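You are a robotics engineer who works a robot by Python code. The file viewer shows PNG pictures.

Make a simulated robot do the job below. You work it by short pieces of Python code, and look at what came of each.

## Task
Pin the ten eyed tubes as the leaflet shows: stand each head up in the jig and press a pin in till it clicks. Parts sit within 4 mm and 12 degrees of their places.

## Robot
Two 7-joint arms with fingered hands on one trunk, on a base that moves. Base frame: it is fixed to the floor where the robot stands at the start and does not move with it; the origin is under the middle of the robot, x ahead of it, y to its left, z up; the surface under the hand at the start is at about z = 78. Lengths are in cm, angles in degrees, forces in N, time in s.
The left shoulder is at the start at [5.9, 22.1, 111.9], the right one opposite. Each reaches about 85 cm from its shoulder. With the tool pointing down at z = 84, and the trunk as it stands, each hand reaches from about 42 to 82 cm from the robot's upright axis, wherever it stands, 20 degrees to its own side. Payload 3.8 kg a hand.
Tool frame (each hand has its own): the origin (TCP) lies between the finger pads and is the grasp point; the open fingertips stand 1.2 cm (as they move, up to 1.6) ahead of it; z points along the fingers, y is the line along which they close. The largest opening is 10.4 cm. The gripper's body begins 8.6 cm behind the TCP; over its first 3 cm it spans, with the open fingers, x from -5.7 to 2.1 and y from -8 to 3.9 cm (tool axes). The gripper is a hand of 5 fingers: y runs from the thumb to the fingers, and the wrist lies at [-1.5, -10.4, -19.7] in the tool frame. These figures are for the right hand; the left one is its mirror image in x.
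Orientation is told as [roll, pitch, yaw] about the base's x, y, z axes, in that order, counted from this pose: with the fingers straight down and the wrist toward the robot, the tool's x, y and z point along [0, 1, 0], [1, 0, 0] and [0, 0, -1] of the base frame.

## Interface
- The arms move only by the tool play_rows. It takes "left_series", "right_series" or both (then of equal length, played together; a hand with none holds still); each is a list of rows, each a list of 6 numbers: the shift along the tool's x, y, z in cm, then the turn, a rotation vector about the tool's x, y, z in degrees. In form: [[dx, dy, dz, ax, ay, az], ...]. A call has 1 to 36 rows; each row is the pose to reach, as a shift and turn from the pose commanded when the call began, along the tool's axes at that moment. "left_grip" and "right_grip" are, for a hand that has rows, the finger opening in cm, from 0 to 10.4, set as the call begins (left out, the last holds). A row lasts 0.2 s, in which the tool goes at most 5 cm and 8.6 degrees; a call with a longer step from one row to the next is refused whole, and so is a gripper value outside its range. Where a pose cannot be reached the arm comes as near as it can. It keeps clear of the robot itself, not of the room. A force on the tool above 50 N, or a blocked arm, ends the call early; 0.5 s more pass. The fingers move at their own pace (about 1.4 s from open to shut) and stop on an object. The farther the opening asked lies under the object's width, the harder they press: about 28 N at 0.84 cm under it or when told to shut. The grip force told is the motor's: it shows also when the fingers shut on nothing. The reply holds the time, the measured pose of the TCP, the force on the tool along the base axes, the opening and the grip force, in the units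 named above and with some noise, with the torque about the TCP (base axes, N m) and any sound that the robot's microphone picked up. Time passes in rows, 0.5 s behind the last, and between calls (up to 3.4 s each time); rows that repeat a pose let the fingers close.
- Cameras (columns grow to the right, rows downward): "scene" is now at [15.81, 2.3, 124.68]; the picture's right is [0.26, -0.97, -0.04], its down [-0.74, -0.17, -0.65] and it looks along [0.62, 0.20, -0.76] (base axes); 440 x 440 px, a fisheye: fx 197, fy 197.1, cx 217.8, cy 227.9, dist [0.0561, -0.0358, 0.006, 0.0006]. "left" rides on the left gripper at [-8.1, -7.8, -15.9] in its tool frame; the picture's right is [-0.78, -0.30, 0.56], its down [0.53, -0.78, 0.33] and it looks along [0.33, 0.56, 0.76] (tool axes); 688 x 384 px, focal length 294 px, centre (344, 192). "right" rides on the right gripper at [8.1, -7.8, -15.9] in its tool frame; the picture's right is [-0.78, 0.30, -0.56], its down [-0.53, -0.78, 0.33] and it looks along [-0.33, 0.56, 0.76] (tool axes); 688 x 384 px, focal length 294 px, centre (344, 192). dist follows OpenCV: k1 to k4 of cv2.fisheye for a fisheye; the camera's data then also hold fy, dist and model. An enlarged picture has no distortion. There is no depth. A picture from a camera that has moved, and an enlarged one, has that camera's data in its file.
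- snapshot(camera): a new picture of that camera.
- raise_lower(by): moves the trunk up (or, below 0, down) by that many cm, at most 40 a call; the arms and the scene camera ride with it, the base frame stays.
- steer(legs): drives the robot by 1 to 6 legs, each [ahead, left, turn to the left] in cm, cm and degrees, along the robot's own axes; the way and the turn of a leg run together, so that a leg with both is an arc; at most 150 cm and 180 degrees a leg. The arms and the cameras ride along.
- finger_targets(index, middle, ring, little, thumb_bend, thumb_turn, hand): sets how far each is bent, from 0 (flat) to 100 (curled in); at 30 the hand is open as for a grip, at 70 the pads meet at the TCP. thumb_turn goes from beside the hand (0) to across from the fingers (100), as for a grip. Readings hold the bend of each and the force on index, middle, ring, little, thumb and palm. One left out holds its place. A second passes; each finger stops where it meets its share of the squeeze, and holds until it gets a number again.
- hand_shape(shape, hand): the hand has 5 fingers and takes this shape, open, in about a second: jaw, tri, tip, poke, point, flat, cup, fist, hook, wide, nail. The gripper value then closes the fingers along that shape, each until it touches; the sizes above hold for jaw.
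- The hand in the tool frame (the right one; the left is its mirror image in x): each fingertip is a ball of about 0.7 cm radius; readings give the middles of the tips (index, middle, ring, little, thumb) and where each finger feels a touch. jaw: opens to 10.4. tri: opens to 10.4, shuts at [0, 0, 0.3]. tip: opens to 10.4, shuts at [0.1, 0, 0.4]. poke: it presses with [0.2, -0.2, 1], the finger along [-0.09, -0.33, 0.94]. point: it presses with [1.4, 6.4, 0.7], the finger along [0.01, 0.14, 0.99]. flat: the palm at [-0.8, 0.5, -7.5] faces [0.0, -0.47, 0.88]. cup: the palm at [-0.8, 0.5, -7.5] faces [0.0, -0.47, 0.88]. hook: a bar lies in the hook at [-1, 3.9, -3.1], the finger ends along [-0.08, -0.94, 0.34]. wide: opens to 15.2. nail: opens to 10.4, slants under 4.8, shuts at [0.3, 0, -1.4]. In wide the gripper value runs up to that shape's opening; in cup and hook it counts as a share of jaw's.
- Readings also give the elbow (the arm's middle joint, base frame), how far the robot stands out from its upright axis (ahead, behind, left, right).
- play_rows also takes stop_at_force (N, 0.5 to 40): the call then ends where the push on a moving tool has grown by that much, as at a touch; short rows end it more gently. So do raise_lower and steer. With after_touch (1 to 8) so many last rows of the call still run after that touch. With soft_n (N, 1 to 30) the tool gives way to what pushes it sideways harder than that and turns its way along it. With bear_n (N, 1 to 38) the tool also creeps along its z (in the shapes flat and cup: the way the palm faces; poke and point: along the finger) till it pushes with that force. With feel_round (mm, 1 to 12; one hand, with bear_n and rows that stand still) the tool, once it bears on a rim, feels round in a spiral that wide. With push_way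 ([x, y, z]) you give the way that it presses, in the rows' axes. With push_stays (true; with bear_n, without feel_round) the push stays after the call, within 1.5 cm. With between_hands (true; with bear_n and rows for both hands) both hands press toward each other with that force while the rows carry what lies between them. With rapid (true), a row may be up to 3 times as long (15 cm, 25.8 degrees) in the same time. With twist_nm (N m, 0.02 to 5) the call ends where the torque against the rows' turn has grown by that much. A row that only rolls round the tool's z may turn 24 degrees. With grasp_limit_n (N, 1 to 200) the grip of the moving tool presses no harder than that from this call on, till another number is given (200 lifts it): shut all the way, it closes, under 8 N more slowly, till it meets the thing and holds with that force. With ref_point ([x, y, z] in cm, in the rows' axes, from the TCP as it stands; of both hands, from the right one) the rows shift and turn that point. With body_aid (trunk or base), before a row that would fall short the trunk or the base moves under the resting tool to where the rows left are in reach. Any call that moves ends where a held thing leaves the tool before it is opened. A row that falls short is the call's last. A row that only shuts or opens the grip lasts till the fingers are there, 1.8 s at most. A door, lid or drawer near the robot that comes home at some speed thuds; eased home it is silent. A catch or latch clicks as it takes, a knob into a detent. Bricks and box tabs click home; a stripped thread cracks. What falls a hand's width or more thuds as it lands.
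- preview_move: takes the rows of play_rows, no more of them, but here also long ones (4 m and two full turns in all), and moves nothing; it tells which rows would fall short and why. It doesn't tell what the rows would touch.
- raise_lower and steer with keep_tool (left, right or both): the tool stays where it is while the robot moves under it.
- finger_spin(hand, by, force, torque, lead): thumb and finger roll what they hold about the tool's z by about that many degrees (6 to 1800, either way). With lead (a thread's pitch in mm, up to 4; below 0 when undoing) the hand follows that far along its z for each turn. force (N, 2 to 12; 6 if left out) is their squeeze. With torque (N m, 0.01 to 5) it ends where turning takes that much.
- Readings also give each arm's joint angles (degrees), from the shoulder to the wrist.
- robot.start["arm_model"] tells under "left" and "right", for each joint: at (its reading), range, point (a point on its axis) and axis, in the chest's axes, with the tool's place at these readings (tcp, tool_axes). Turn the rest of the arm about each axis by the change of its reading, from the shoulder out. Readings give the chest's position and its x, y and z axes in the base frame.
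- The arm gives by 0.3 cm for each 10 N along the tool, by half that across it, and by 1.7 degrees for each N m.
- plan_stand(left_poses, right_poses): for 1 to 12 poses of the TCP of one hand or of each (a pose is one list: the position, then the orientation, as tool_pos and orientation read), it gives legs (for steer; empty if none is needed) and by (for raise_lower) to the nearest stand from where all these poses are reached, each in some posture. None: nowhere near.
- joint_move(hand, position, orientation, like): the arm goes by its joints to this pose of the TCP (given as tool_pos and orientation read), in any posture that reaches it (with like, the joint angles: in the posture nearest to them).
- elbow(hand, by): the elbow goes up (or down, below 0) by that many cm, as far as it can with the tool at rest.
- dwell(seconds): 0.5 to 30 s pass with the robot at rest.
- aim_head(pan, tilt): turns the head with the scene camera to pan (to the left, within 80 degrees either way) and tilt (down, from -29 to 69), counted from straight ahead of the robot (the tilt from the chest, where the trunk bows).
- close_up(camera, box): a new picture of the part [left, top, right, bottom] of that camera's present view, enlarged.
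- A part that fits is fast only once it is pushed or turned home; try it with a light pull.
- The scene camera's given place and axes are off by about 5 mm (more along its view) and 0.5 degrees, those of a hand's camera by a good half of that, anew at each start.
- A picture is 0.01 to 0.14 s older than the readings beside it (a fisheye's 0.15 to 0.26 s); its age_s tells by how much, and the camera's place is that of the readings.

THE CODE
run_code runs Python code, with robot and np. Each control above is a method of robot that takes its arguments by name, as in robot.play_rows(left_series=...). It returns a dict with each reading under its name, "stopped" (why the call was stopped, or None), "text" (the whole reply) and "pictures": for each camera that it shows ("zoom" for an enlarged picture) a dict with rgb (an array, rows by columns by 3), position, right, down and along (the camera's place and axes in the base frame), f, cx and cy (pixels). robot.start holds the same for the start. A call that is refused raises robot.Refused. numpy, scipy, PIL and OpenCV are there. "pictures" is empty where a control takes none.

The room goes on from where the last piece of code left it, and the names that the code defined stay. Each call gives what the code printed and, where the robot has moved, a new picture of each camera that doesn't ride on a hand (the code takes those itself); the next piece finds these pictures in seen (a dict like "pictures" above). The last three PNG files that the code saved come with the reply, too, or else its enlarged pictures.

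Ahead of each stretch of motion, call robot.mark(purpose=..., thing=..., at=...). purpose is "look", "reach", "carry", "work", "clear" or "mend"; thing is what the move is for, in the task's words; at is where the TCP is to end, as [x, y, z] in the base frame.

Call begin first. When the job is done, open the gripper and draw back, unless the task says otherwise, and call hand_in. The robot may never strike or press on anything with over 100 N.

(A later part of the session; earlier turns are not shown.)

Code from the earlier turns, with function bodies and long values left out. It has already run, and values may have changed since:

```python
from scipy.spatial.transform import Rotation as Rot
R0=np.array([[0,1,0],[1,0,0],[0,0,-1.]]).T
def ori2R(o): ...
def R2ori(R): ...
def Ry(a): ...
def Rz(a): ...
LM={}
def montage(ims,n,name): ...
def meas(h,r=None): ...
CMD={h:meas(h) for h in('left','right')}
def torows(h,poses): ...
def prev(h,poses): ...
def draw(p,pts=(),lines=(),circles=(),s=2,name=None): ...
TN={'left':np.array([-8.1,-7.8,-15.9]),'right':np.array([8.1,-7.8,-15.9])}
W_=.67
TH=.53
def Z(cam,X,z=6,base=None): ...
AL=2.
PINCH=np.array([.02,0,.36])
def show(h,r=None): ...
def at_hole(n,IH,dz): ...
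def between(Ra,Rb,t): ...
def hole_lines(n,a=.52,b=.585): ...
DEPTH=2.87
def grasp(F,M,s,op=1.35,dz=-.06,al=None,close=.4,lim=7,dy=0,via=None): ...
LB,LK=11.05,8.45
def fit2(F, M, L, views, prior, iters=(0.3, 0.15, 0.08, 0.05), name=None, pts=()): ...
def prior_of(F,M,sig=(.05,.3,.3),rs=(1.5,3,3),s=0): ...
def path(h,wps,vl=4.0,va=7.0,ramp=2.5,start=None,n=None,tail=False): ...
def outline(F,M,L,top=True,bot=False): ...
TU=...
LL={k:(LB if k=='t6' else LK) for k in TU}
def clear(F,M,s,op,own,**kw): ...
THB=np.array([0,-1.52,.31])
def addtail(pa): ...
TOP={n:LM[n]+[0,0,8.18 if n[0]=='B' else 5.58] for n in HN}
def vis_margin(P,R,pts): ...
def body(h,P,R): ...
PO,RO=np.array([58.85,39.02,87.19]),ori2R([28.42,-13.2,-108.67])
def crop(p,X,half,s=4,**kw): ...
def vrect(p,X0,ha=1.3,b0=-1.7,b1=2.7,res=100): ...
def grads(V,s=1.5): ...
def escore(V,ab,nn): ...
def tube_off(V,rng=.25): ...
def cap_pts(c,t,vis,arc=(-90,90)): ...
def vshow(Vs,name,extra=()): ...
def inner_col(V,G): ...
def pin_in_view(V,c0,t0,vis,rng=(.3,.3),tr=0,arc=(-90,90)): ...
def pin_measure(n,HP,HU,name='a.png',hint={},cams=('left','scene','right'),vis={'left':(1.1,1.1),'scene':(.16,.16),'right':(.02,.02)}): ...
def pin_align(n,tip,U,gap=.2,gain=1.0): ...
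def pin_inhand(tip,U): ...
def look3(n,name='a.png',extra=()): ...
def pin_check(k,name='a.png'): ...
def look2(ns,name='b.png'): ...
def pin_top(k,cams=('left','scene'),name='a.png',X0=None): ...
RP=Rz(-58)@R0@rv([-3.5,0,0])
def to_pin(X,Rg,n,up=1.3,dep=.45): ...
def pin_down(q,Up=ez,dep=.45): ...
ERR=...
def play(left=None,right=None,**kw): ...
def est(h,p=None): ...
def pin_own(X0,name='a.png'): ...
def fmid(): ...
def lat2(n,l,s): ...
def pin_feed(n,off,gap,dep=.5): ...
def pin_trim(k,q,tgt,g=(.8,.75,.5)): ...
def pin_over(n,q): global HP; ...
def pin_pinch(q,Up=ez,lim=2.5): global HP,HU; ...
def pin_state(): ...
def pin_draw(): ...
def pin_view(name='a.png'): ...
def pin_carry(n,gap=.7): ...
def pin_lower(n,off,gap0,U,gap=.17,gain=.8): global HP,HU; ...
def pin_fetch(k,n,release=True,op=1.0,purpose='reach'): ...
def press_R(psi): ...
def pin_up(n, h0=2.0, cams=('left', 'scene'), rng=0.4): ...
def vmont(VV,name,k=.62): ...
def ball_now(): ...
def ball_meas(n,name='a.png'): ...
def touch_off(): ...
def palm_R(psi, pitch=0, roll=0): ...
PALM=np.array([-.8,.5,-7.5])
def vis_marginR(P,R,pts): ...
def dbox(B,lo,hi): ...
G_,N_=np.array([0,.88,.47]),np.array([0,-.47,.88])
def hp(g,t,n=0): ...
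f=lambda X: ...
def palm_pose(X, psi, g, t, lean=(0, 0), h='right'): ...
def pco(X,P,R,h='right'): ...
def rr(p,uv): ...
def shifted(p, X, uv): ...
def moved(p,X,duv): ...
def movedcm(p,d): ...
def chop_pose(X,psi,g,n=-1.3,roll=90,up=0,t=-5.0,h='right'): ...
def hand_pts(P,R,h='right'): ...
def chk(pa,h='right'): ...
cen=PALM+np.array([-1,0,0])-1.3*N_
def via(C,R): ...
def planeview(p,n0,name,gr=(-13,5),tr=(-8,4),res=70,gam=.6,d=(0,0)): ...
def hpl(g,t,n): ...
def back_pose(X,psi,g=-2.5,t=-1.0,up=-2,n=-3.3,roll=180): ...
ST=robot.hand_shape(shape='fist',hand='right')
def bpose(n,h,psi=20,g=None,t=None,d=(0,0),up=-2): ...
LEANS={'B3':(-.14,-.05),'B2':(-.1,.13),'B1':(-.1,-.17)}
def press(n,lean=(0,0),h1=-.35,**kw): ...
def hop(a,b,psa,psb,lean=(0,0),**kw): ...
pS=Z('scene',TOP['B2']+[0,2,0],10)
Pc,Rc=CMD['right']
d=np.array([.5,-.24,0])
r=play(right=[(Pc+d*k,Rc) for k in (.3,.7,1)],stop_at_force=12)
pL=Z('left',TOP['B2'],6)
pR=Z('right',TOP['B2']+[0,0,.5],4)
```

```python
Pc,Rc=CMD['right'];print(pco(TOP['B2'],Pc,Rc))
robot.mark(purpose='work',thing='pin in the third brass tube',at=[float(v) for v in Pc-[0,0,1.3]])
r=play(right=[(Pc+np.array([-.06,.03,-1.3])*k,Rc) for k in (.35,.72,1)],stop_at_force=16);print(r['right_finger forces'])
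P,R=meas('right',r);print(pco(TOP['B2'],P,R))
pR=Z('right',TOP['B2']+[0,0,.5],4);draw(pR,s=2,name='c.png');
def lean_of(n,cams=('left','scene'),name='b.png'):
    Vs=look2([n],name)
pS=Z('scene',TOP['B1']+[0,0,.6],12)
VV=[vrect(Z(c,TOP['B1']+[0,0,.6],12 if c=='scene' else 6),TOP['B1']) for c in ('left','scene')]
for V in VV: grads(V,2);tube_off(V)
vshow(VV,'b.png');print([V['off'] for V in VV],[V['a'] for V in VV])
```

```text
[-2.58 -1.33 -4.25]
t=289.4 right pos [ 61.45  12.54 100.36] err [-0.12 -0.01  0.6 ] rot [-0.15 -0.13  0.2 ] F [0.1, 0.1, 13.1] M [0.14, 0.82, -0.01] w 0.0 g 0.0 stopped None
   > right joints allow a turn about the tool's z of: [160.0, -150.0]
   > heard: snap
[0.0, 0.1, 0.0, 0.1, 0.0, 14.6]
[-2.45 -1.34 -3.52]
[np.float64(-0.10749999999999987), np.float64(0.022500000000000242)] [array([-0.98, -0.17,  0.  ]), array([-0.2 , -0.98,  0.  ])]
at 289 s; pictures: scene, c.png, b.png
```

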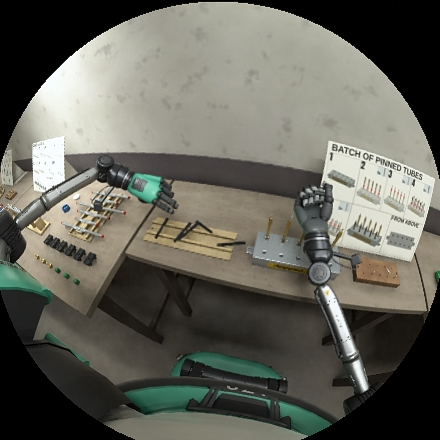

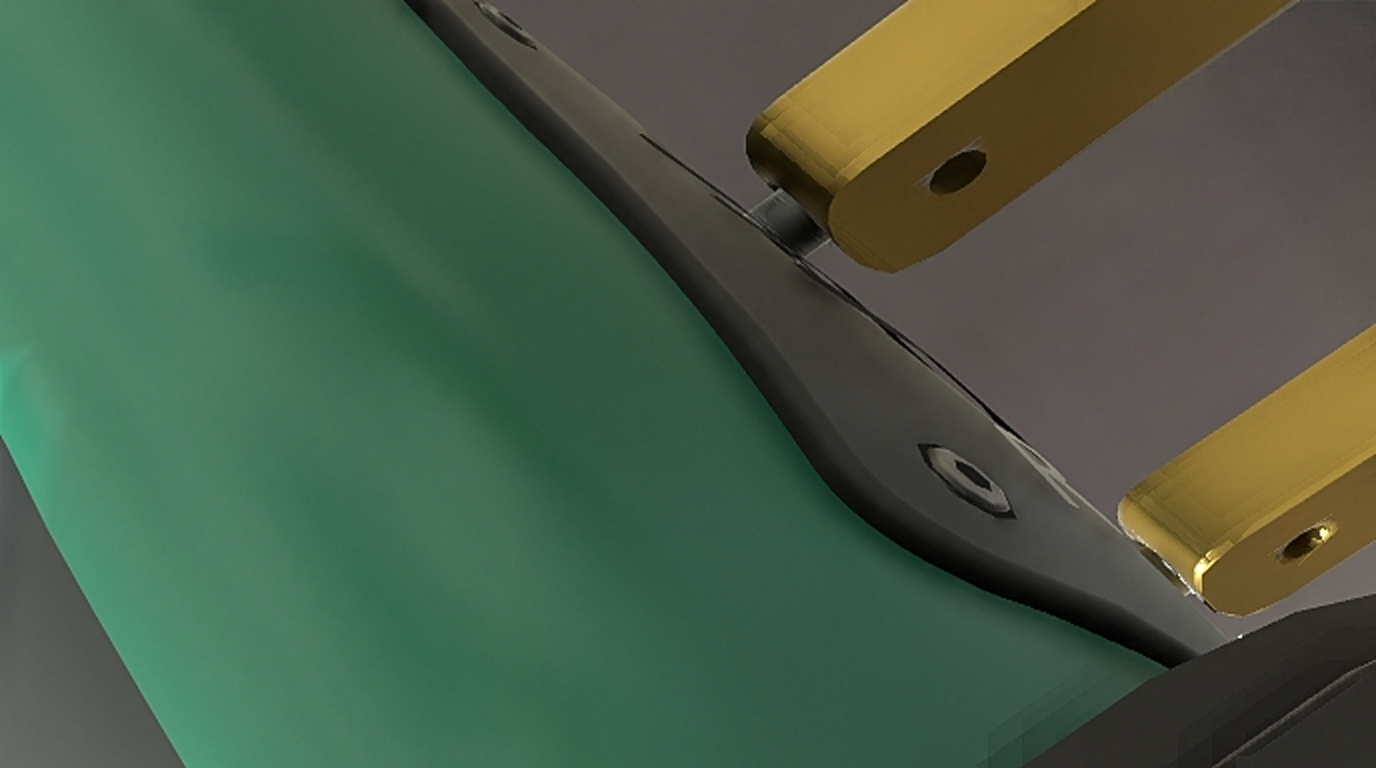

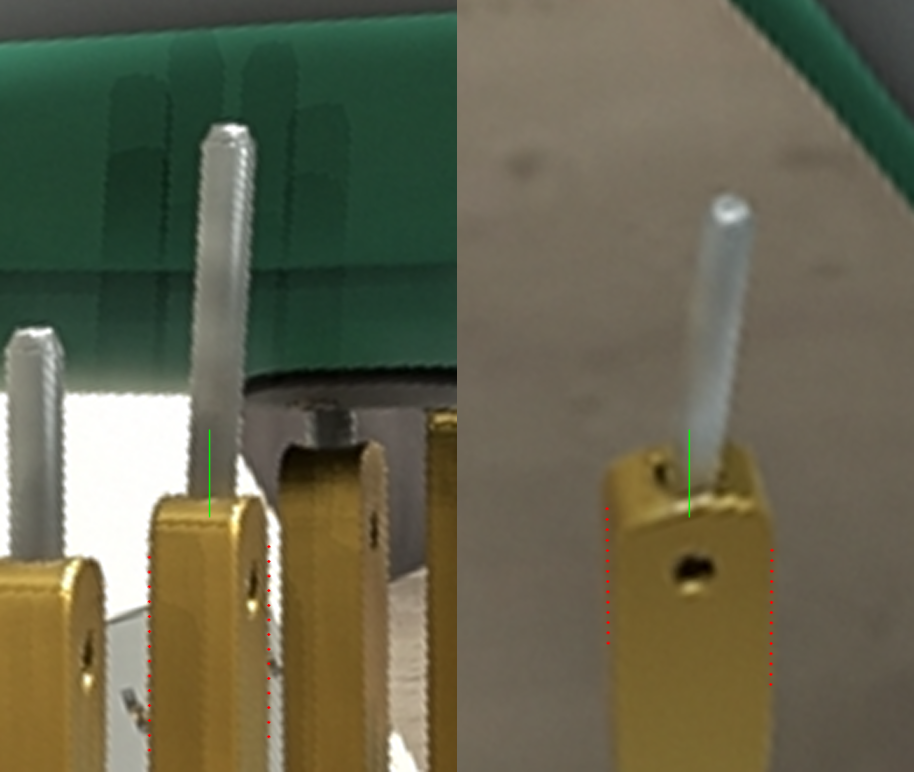

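```python
def press2(n,lean,h1=-.35,over=.24,**kw):
    l=np.array(lean,float);e=-l/np.linalg.norm(l)*over
    hs=[(2.3,0,),(1.85,.05),(1.5,.45),(1.1,.9),(.65,1),(.15,1),(h1,1)]
    pa=[bpose(n,h,d=l+(e-l)*k,**kw) for h,k in hs]
    robot.mark(purpose='work',thing='pin in the '+('brass' if n[0]=='B' else 'black')+' tube',at=[float(v) for v in pa[-1][0]])
    r=play(right=pa,stop_at_force=17);P,R=meas('right',r);print(r['right_finger forces'],'tube top',pco(TOP[n],P,R));return r
LEANS['B1']=(-.08,-.22)
hop('B2','B1',10,10,LEANS['B1'])
r=press2('B1',LEANS['B1'],psi=10)
pR=Z('right',TOP['B1']+[0,0,.5],4);draw(pR,s=2,name='c.png');pL=Z('left',TOP['B2'],6);draw(pL,s=2,name='a.png');
```

```text
t=291.1 right pos [ 61.19  17.15 102.85] err [ 0.02  0.01 -0.14] rot [-0.13 -0.73  0.45] F [-0.5, -0.7, -1.1] M [-0.03, 0.06, 0.0] w 0.0 g 0.1 stopped None
   > right joints allow a turn about the tool's z of: [180.0, -160.0]
[0.0, 0.0, 0.0, 0.0, 0.0, 0.0]
t=293.1 right pos [ 61.39  17.56 101.32] err [0. 0. 0.] rot [0. 0. 0.] F [0.4, -0.2, 2.0] M [0.01, 0.13, 0.01] w 0.0 g 0.1 stopped stopped in row 7 (right hand): the force on the tool changed by as much as was asked; the commanded pose now lies on the row's line, as far along as the tool got
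   > right joints allow a turn about the tool's z of: [160.0, -140.0]
   > stopped in row 7 (right hand): the force on the tool changed by as much as was asked; the commanded pose now lies on the row's line, as far along as the tool got
[0.0, 0.0, 0.0, 0.0, 0.1, 2.4] tube top [-2.41 -1.04 -4.41]
at 293 s; pictures: scene, c.png, a.png
```

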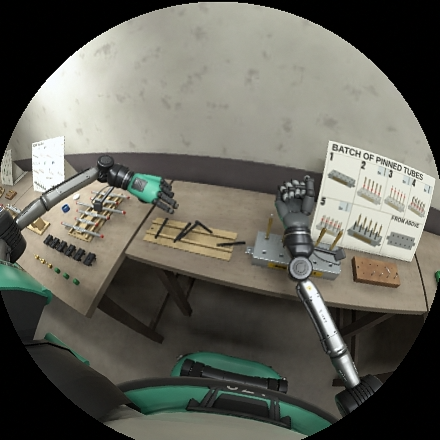

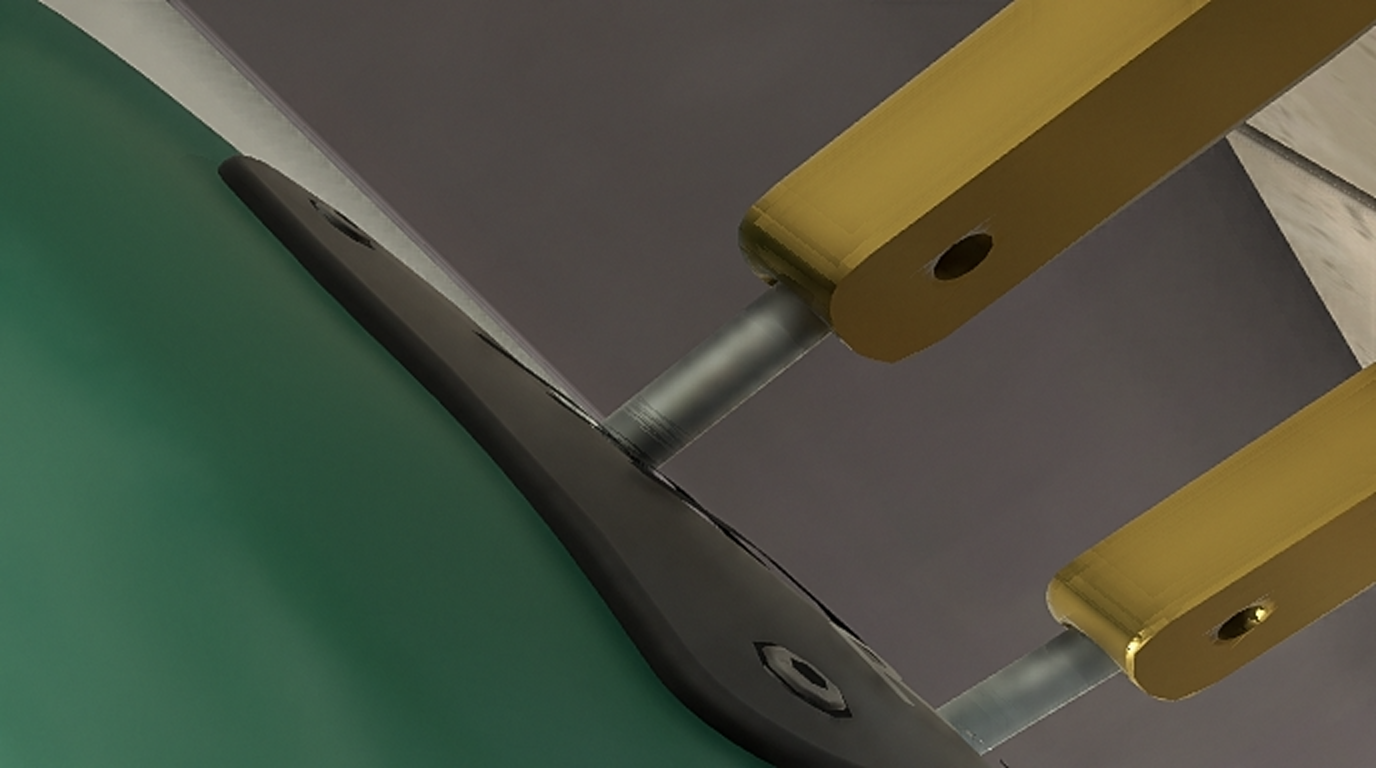

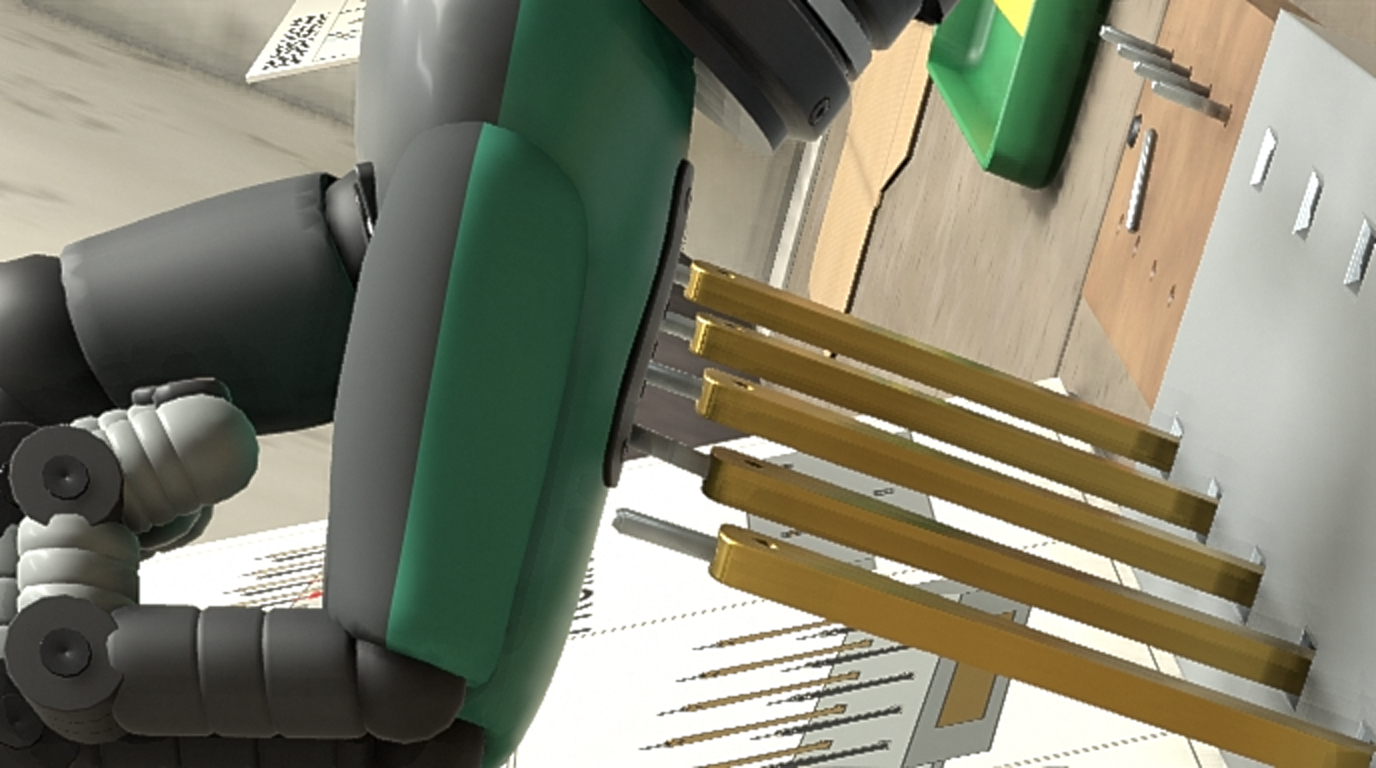

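```python
Pc,Rc=CMD['right'];print(pco(TOP['B1'],Pc,Rc))
r=play(right=[(Pc+np.array(d),Rc) for d in ([.07,0,-.45],[.1,0,-.95],[.1,0,-1.3],[.1,0,-1.45])],stop_at_force=24);print(r['right_finger forces'])
P,R=meas('right',r);print(pco(TOP['B1'],P,R))
pR=Z('right',TOP['B1']+[0,0,.5],4);draw(pR,s=2,name='c.png');
```

```text
[-2.41 -1.04 -4.41]
t=294.2 right pos [ 61.22  17.67 100.37] err [-0.27  0.11  0.5 ] rot [0.09 0.02 0.05] F [0.0, 0.4, 14.6] M [0.12, 0.91, 0.0] w 0.0 g 0.2 stopped None
   > right joints allow a turn about the tool's z of: [150.0, -130.0]
   > heard: snap
[0.0, 0.0, 0.0, 0.0, 0.1, 15.5]
[-2.29 -0.89 -3.46]
at 294 s; pictures: scene, c.png
```

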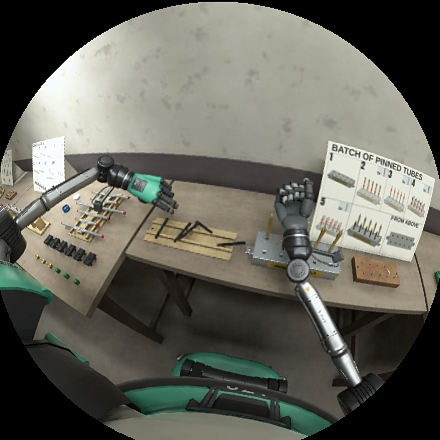

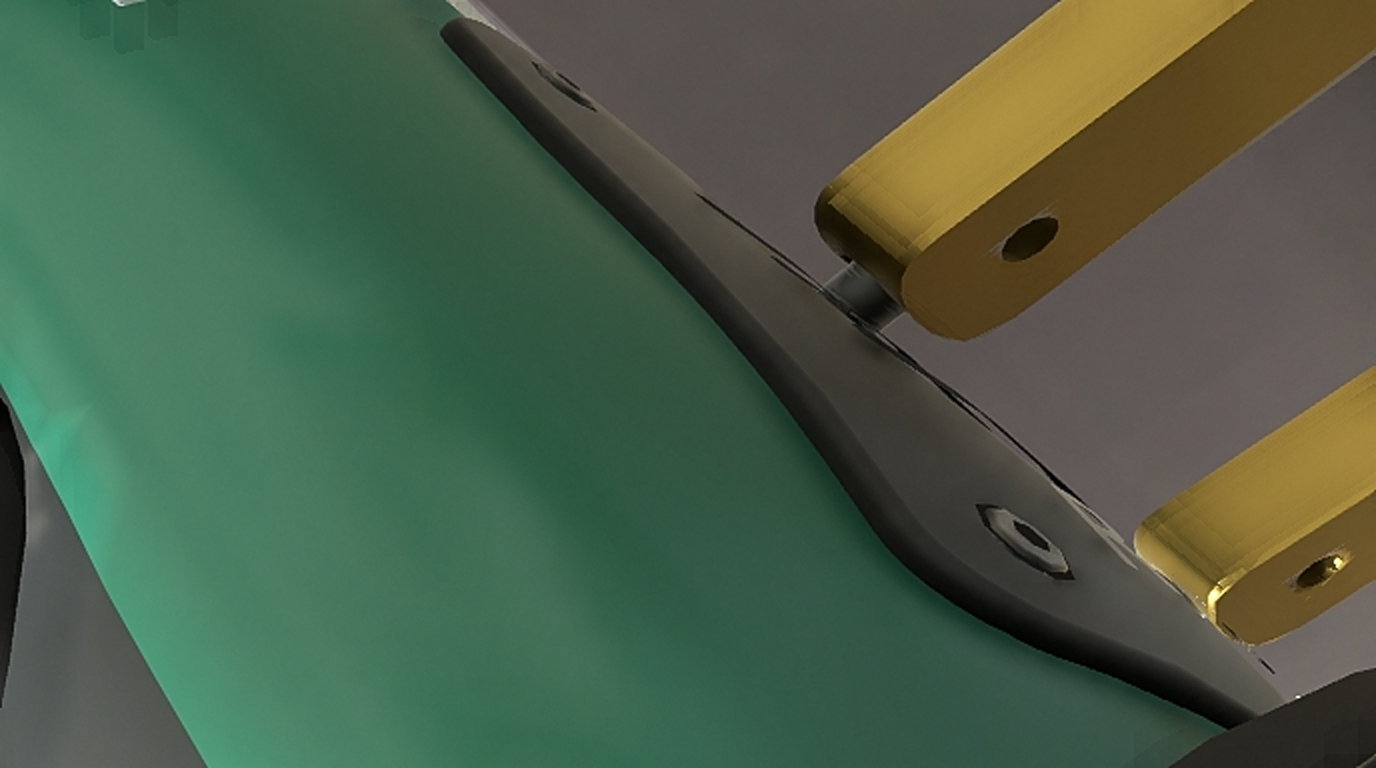

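```python
print(AL,PINCH,THB,DEPTH,PO,R2ori(RO));print({k:(v[0],v[0]+LL[k]*v[1][:,0]) for k,v in TU.items()},LL)
X=np.array([54,46,79.5])
draw(Z('scene',X,5),lines=sum([outline(*TU[k],LL[k]) for k in TU],[]),s=2,name='a.png');draw(Z('left',X+[0,4,0],1.5),lines=sum([outline(*TU[k],LL[k]) for k in TU],[]),s=2,name='b.png');
```

```text
2.0 [0.02 0.   0.36] [ 0.   -1.52  0.31] 2.87 [58.85 39.02 87.19] [  28.42  -13.2  -108.67]
{'t1': (array([49.4 , 55.2 , 79.93]), array([57.85, 55.04, 79.93])), 't4': (array([49.62, 48.72, 79.93]), array([57.79, 46.55, 79.93])), 't5': (array([50.8 , 47.55, 79.93]), array([58.56, 44.21, 79.93])), 't6': (array([51.12, 46.4 , 80.4 ]), array([61.21, 41.98, 79.5 ])), 't7': (array([55.28, 38.88, 80.19]), array([59.96, 45.69, 78.42])), 't9': (array([51.55, 36.2 , 80.05]), array([55.31, 28.82, 78.37]))} {'t1': 8.45, 't4': 8.45, 't5': 8.45, 't6': 11.05, 't7': 8.45, 't9': 8.45}
at 294 s; pictures: a.png, b.png
```

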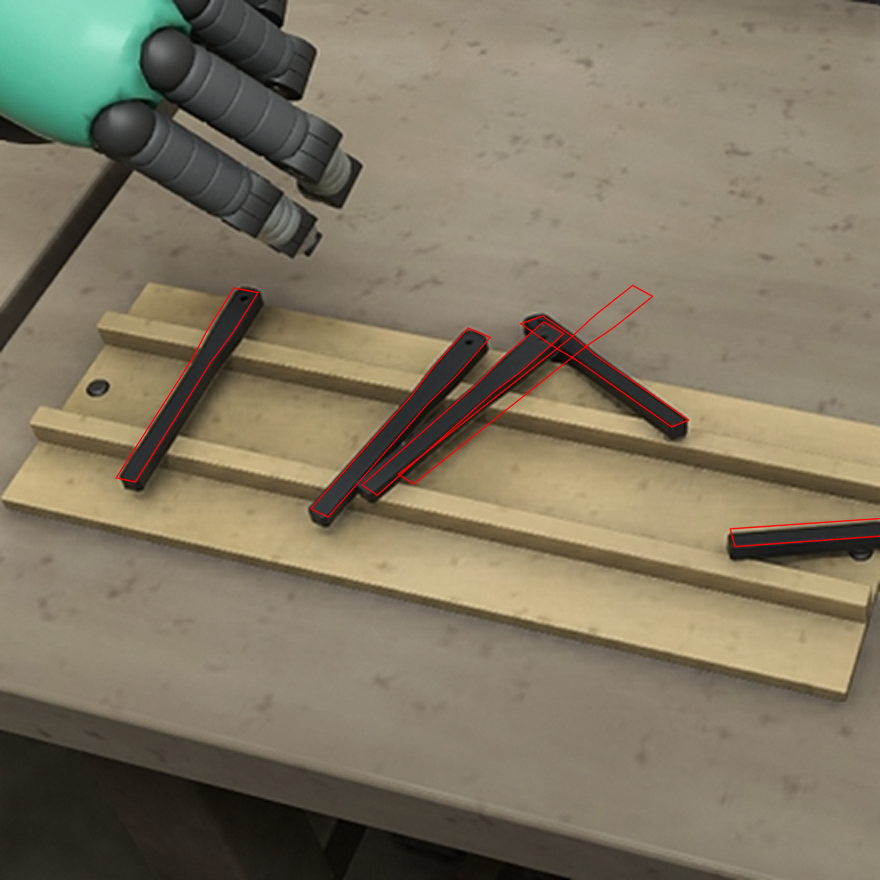

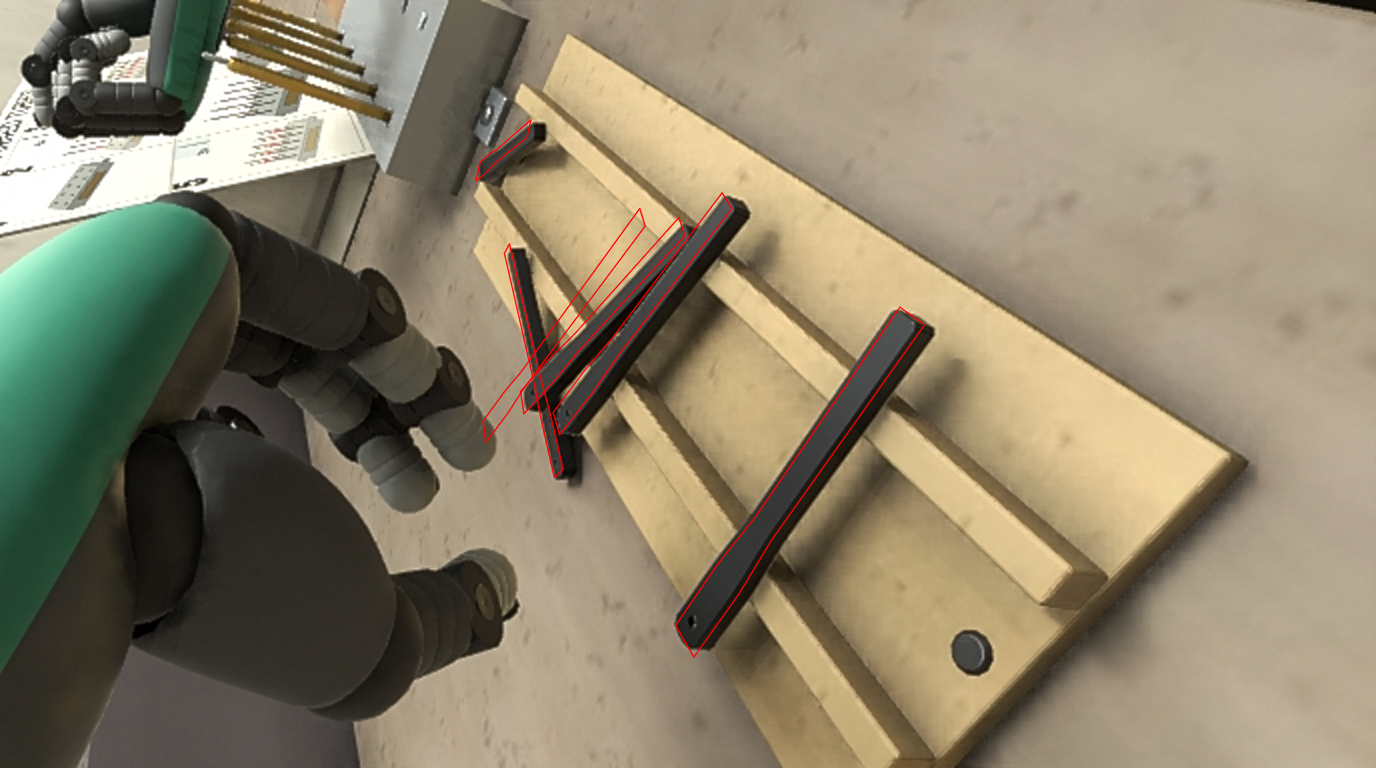

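```python
TU.pop('t6',None)
Ro=ori2R([42.6,36.5,-20.8]);Po=np.array([47.1,-11.2,92]);print('old observer cam',Po+Ro@TN['right'])
ang=lambda A,B:np.degrees(Rot.from_matrix(A@B.T).magnitude())
Rb=CMD['right'][1];print(ang(Rb,Ro),ang(Ro,RP),ang(Rb,RP))
def camview(P,R,X):
    v=R.T@(np.array(X)-P)-TN['right'];a=np.array([-.33,.56,.76]);rt=np.array([-.78,.3,-.56]);dn=np.array([-.53,-.78,.33])
    return np.array([344+294*(v@rt)/(v@a),192+294*(v@dn)/(v@a)])
for n in ('F0','F2','F4'): print(n,camview(Po,Ro,LM[n]),camview(Po,Ro,TOP[n]))
for f in (0,.2,.4,.6):
    R=between(Rb,RP,f);print(f,R2ori(R),'cam axis',R@np.array([-.33,.56,.76]))
```

```text
old observer cam [ 49.09 -17.09 110.46]
121.63183261191949 60.76206844670451 165.0610415721864
F0 [105.27 245.44] [ 52.07 253.29]
F2 [162.08 235.91] [114.77 242.68]
F4 [227.15 224.99] [188.36 230.23]
0 [179.9  30.1  10.4] cam axis [0.79 0.48 0.38]
0.2 [143.04  44.84  -6.21] cam axis [ 0.76  0.64 -0.1 ]
0.4 [ 95.9   46.93 -34.51] cam axis [ 0.61  0.54 -0.58]
0.6 [ 55.67  34.7  -55.09] cam axis [ 0.4  0.2 -0.9]
at 294 s; pictures: none, as the robot has not moved
```

```python
def fist_pts(P,R,h='right'):
    s=1 if h=='right' else -1
    L=[(g,t,n) for g in(-6,-3,0,2.8) for t in(-5,-2,1,2.6) for n in(.5,-3.3)]+[(3.4,t,3.8) for t in(-4.5,2)]+[(4.8,3,4.5),(0,4,2),(-11.2,11,-3.5),(-11.2,9,-6),(-11.2,9,-1)]
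    L+=[(-8.5,-.8+3.4*np.cos(a),-2.6+3.4*np.sin(a)) for a in np.arange(0,6.28,.8)]+[(-15.3,-.7+4.5*np.cos(a),-5.6+4.5*np.sin(a)) for a in np.arange(0,6.28,.8)]
    L=np.array([(PALM+g*G_+n*N_+[t,0,0])*[s,1,1] for g,t,n in L]);return P+L@R.T
def chk2(pa,h='right'):
    for P,R in pa:
        H=fist_pts(P,R,h);m=(abs(H[:,0]-55.2)<2.2)&(H[:,1]>2)&(H[:,1]<25.5)
        print(P.round(1),'low over row',H[m,2].min().round(1) if m.any() else None,'max x',H[:,0].max().round(1),'min z',H[:,2].min().round(1))
Pc,Rc=CMD['right'];C0=Pc+Rc@cen;C1=Po+Ro@cen;print(C0,C1)
ws=[via(C0+[0,0,3.6],Rc),via([54.5,10,99],between(Rc,Ro,.2)),via([50,-4,100.5],between(Rc,Ro,.6)),(Po,Ro)]
pr=path('right',ws,vl=4,va=7.8);chk2(pr);prev('right',pr)
def gpose(F,M,s,dy=0,dz=0,al=None):
    R=M@Ry(AL if al is None else al)@Rz(-90)@R0;return F+s*M[:,0]+dy*M[:,1]+dz*M[:,2]-R@PINCH,R
Pg,Rg=gpose(*TU['t1'],4.25)
pl=path('left',[(Pg+[.3,-.3,4.0],between(CMD['left'][1],Rg,.8)),(Pg+[0,0,2.6],Rg)],vl=2,va=4,tail=True);print(len(pl),len(pr));prev('left',pl)
```

```text
[57.85 18.71 91.83] [ 48.25 -19.31  95.47]
[ 61.5  17.6 100.5] low over row 90.4 max x 63.5 min z 84.2
[ 61.5  17.6 102.2] low over row 92.2 max x 63.5 min z 85.9
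[ 61.1  17.  104.7] low over row 94.5 max x 63.2 min z 88.6
[ 60.2  15.4 105.8] low over row 95.2 max x 62.3 min z 90.6
[ 59.2  13.8 106.4] low over row 95.2 max x 61.4 min z 92.4
[ 58.2  12.3 106.6] low over row 95.3 max x 60.5 min z 93.9
[ 57.1  10.9 106.4] low over row 95.2 max x 59.6 min z 95.2
[ 56.1   9.7 106.1] low over row 95.1 max x 58.7 min z 95.1
[ 55.1   8.4 105.6] low over row 96.8 max x 57.8 min z 95.0
[ 54.1   7.2 105. ] low over row 103.8 max x 56.9 min z 95.0
[ 53.1   5.8 104.3] low over row 103.4 max x 56.1 min z 95.1
[ 52.2   4.1 103.6] low over row 103.3 max x 55.3 min z 95.2
[ 51.3   2.3 102.6] low over row None max x 54.5 min z 95.3
[ 50.5   0.2 101.2] low over row None max x 54.1 min z 95.0
[49.6 -2.2 99.5] low over row None max x 53.9 min z 94.5
[48.8 -4.7 97.4] low over row None max x 53.7 min z 93.6
[48.1 -7.4 95.2] low over row None max x 53.5 min z 92.0
[47.5 -9.5 93.5] low over row None max x 53.3 min z 90.7
[ 47.2 -10.8  92.4] low over row None max x 53.2 min z 89.9
[ 47.1 -11.2  92. ] low over row None max x 53.2 min z 89.6
20 every row is in reach
right fingertips at the last pose, as now bent (base frame): [[47.8, -15.3, 95.8], [46.7, -16.0, 95.1], [45.6, -17.2, 94.8], [44.9, -18.2, 94.4], [49.9, -12.2, 93.1]]
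13 20
13 every row is in reach
left fingertips at the last pose, as now bent (base frame): [[52.6, 53.6, 82.6], [54.4, 53.7, 82.4], [56.2, 55.9, 88.3], [57.4, 56.0, 89.0], [53.6, 56.8, 82.6]]
at 294 s; pictures: scene
```

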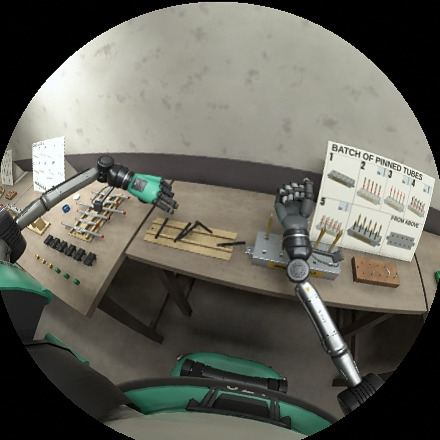

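```python
KEEP={k:Z('left',TU[k][0]+4.2*TU[k][1][:,0],4 if k in('t7','t9') else 3) for k in ('t4','t5','t7','t9')}
pl=[CMD['left']]*(len(pr)-len(pl))+pl
robot.mark(purpose='reach',thing='first black tube',at=[float(v) for v in Pg])
r=play(left=pl,right=pr,left_grip=1.3);print(r['right_joint angles'],r['left_joint angles'])
look2(['B0','B1','B2','B3','B4'],'b.png')
F,M=TU['t1'];G=F+4.2*M[:,0]
pL=Z('left',G,2.2);pS=Z('scene',G,8);pR=Z('right',G,6)
F,M=fit2(F,M,LK,[(pL,.2,8.2,None)],prior_of(F,M,sig=(.05,.3,.02),rs=(.3,.3,3)),name='a.png')
print(F,M[:,0]);draw(pL,lines=outline(F,M,LK,bot=True),s=2,name='c.png');
```

```text
t=298.7 left pos [53.43 55.18 82.89] err [-0.21  0.06 -0.  ] rot [ 0.1  -0.2  -0.03] F [0.1, 0.6, 0.1] M [0.01, 0.0, 0.02] w 1.51 g 0.0 stopped None
   > left joints allow a turn about the tool's z of: [110.0, -220.0]
   > right joints allow a turn about the tool's z of: [130.0, -40.0]
t=298.7 right pos [ 47.12 -11.19  91.56] err [ 0.02  0.01 -0.44] rot [-0.16 -1.11 -0.18] F [-0.1, 0.1, 0.5] M [-0.02, 0.01, -0.01] w 0.0 g 0.1 stopped None
   > left joints allow a turn about the tool's z of: [110.0, -220.0]
   > right joints allow a turn about the tool's z of: [130.0, -40.0]
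[-37.5, 75.8, 47.6, 111.1, -74.6, 68.5, -126.8] [79.2, 67.8, -79.0, 83.8, 120.7, -75.6, -82.7]
fit dx [ 0.01 -0.04 -0.   -0.07  0.01 -0.43] sd [0.05 0.01 0.02 0.3  0.3  0.17] inl 0.90 n 77
[49.41 55.16 79.93] [ 1.   -0.03 -0.  ]
at 299 s; pictures: scene, b.png, a.png, c.png
```

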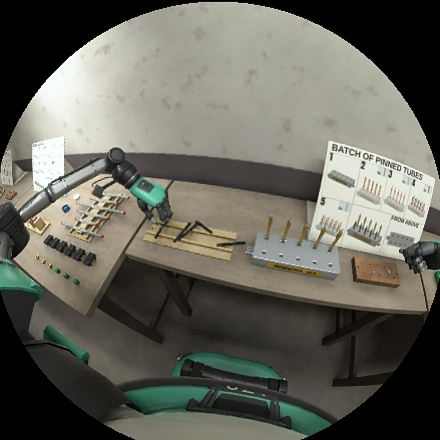

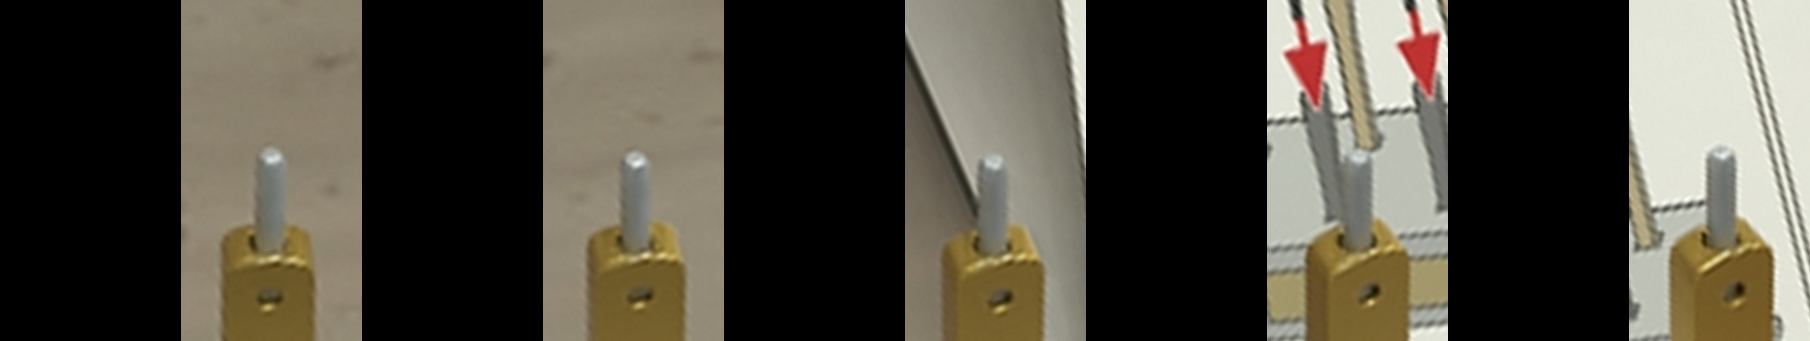

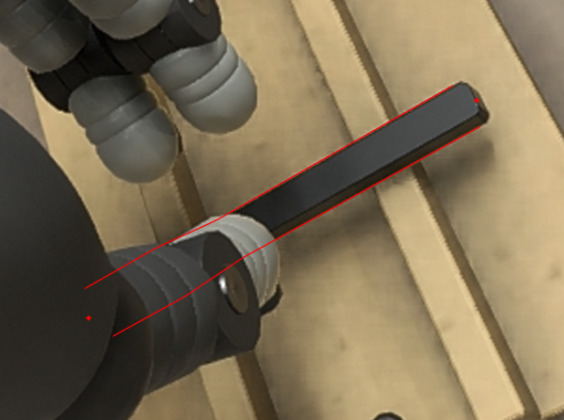

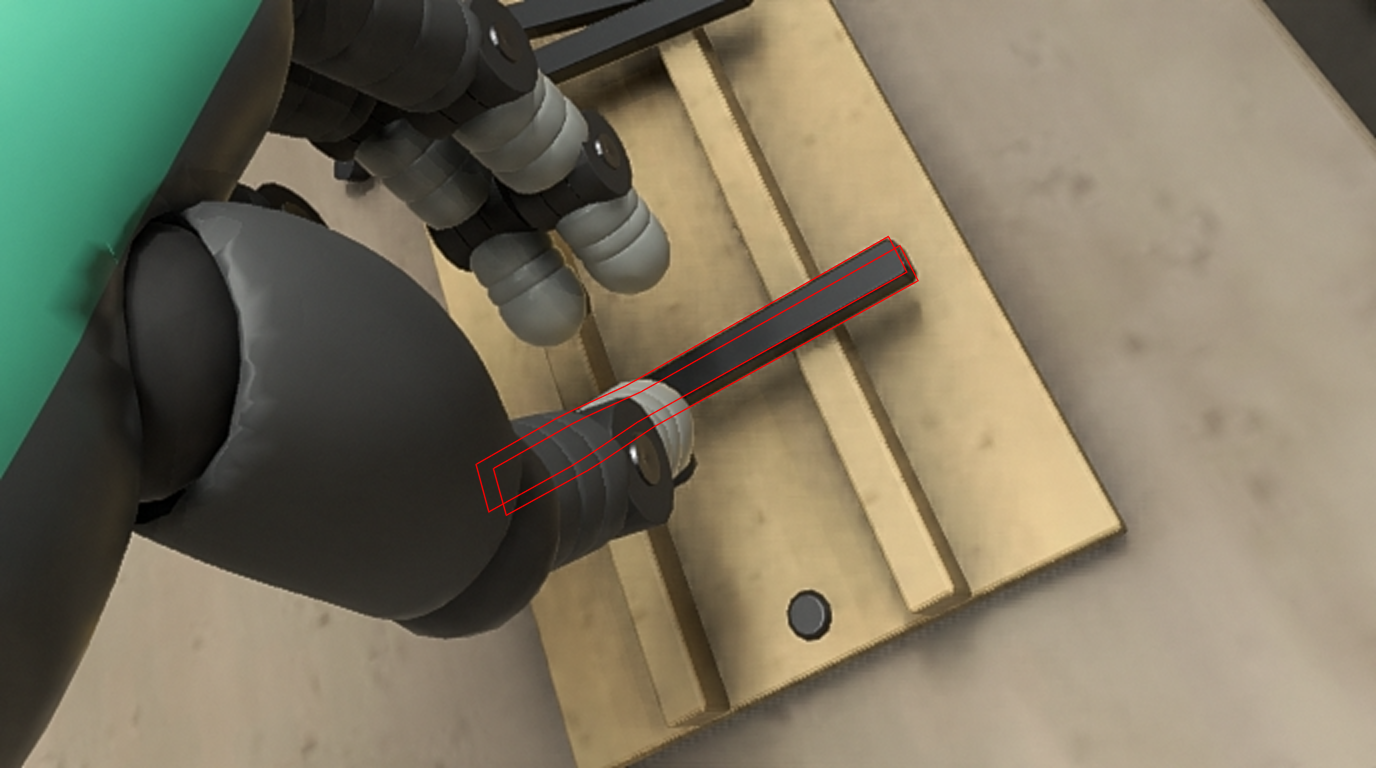

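```python
CMD['right']=meas('right',ST);ERR['right']=[]
TU['t1']=(F,M);print(clear(F,M,4.22,1.15,'t1'))
IH0=grasp(F,M,4.22,op=1.15,dy=.05,dz=0,close=.15)
pL=Z('left',G,2.2);draw(pL,lines=outline(F,M,LK,bot=True),s=2,name='c.png');
```

```text
[(np.float64(5.36), np.float64(0.93)), (np.float64(5.74), np.float64(1.05)), (np.float64(8.07), np.float64(1.38))]
t=300.4 left pos [53.72 55.13 80.24] err [-0.06  0.08 -0.07] rot [-0.03 -0.19  0.19] F [-0.1, 0.3, 0.0] M [0.01, 0.01, 0.01] w 1.1 g 0.2 stopped None
   > left joints allow a turn about the tool's z of: [110.0, -220.0]
  tips [[-0.78, 1.36, 0.49], [0.88, 1.18, 0.4], [-0.02, -1.4, 0.31]] forces [0.1, 0.0, 0.1, 0.0, 0.0, 0.0] touch None
t=301.4 left pos [53.74 55.14 80.23] err [-0.04  0.09 -0.08] rot [-0.03 -0.19  0.19] F [-0.2, 0.0, -0.8] M [0.02, -0.02, -0.01] w 0.45 g 6.8 stopped None
   > left_mean force: [-0.07, -0.38, -0.03]
   > right_mean force: [0.21, 0.08, -0.04]
   > left joints allow a turn about the tool's z of: [110.0, -220.0]
  tips [[-0.98, 0.81, 0.41], [0.93, 0.76, 0.45], [0.0, -0.91, 0.26]] forces [3.4, 3.1, 0.0, 0.0, 6.4, 0.1] touch [[-0.88, 0.34, 0.41], [0.86, 0.25, 0.3], None, None, [0.07, -0.44, 0.35]]
  IH0 [-4.27  0.05  0.48] [ 1.    0.01 -0.04]
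at 301 s; pictures: scene, c.png
```

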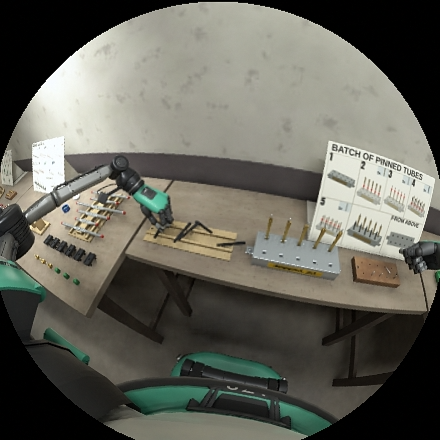

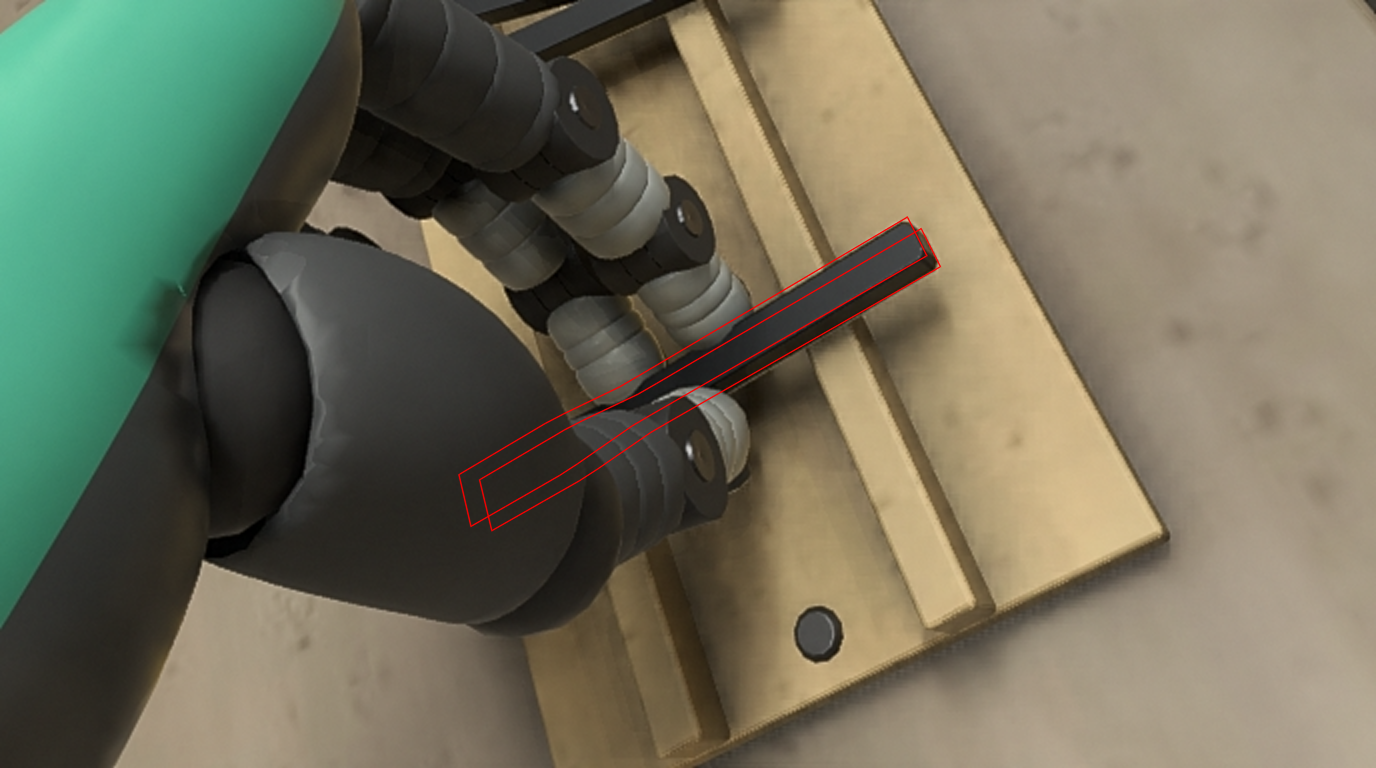

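```python
def obstacles(front=()):
    O=[]
    for n in ['B0','B1','B2','B3','B4']: O+=[LM[n]+[0,0,z] for z in np.arange(0,9.5,.4)]
    for n in front: O+=[LM[n]+[0,0,z] for z in np.arange(0,5.7,.4)]
    return np.array(O)
def lhand(P,R):
    # balls along the three working fingers of the left hand, tool frame
    L=np.array([[-.95,.8,.4],[.93,.76,.45],[0,-.95,.26],[-.9,2.2,-1],[.9,2.2,-1],[-.8,3.3,-3],[1,3.4,-3],[-.7,3,-5.5],[1,3,-5.5],[2.7,3,-3.5],[4.2,2,-4],[0,-2,-1.5],[-.5,-3,-4]])
    return P+L@R.T
def carryF(n,IH,front=(),dz=.7,up=2.2,ym=None,fr=.55):
    P,R=at_hole(n,IH,dz);Pc,Rc=CMD['left']
    ym=ym or max(P[1]+8,min(Pc[1]-8,(Pc[1]+P[1])/2+1))
    w=[(Pc+[0,0,up],Rc),(np.array([P[0]+.3,ym,P[2]+.1]),between(Rc,R,fr)),(P+[0,1.2,1.5],between(Rc,R,.98)),(P+[0,0,.7],R),(P,R)]
    pa=addtail(path('left',w,vl=4.2,va=7.5));O=obstacles(front)
    dm=[]
    for p,r_ in pa:
        T=np.array([p+r_@(IH[0]+s*IH[1][:,0]) for s in np.linspace(0,LK,12)]);H=lhand(p,r_)
        dm.append((np.linalg.norm(T[:,None]-O,axis=2).min()-.8,np.linalg.norm(H[:,None]-O,axis=2).min()-1.2))
    ft=np.array([p+r_@IH[0] for p,r_ in pa]);m=(ft[:,1]<27.5)&(ft[:,1]>P[1]+1)
    print(len(pa),robot.preview_move(left_series=torows('left',pa))['text'].split('\n')[0],'clear tube/hand',np.min(dm,0),'foot z over jig',ft[m,2].min().round(2) if m.any() else None,'over rack',ft[2:][ft[2:,1]>27.5,2].min().round(2))
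    return pa,P,R
pa,P,R=carryF('F4',IH0); print(P)
```

```text
18 every row is in reach clear tube/hand [2.65 3.46] foot z over jig 83.74 over rack 83.54
[49.84  4.67 87.05]
at 301 s; pictures: scene
```

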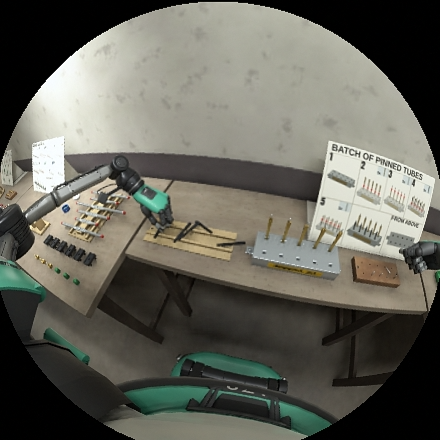

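```python
robot.mark(purpose='carry',thing='first black tube',at=[float(v) for v in P-[0,0,2.9]])
r=play(left=pa);show('left');print(r['left_joint angles'])
def hoverF(n,IH):
    P,R=est('left');F,M=P+R@IH[0],R@IH[1];sg=-(M.T@(F-P))[0]
    ps=[Z('left',F+2.5*M[:,0],2.8),Z('right',F+3*M[:,0],6),Z('scene',F+3*M[:,0],10)]
    zs=[Z('left',LM[n]+[0,0,.4],6),Z('right',LM[n]+[0,0,.4],6),Z('scene',LM[n]+[0,0,.4],14)]
    views=[(ps[0],.2,sg-1.4,None),(ps[1],.2,sg-1.7,None),(ps[1],sg+2,8.1,None),(ps[2],.2,sg-1.7,None)]
    Fh,Mh=fit2(F,M,LK,views,prior_of(F,M,sig=(.05,.12,.15),rs=(1.5,3,3),s=sg),name='a.png')
    print('foot-hole',Fh-LM[n],'axis',Mh[:,0].round(3),'yaw',np.degrees(np.arctan2(-Mh[0,1],Mh[1,1])).round(1))
    V=[Fh+Mh@[0,a*W_/2,b*TH/2] for a,b in((1,1),(1,-1),(-1,-1),(-1,1))];ln=hole_lines(n)+[(V[i],V[(i+1)%4]) for i in range(4)]
    montage([crop(p,LM[n]+[0,0,.4],2.2,lines=ln) for p in zs],3,'b.png')
    return Fh,Mh,(R.T@(Fh-P),R.T@Mh),zs
Fh,Mh,IH,zs=hoverF('F4',IH0)
```

```text
t=305.4 left pos [49.84  4.96 86.95] err [ 0.    0.29 -0.1 ] rot [ 0.23 -0.11 -0.2 ] F [-0.8, 0.0, -0.5] M [0.05, 0.01, 0.0] w 0.1 g 7.1 stopped None
   > left joints allow a turn about the tool's z of: [120.0, -90.0]
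  tips [[-0.98, 0.81, 0.41], [0.88, 0.67, 0.37], [0.1, -0.99, 0.29]] forces [3.0, 3.4, 0.1, 0.0, 6.3, 0.1] touch [[-0.93, 0.18, 0.45], [0.89, 0.21, 0.45], None, None, [0.11, -0.53, 0.27]]
[49.6, 12.0, -89.8, 105.2, -46.3, -53.5, -3.1]
fit dx [ 0.    0.22  0.17 -0.15  0.01  1.62] sd [0.05 0.01 0.01 0.79 0.09 0.3 ] inl 0.93 n 76
foot-hole [-0.21  0.38  0.64] axis [-0.    0.02  1.  ] yaw -1.6
at 305 s; pictures: scene, a.png, b.png
```

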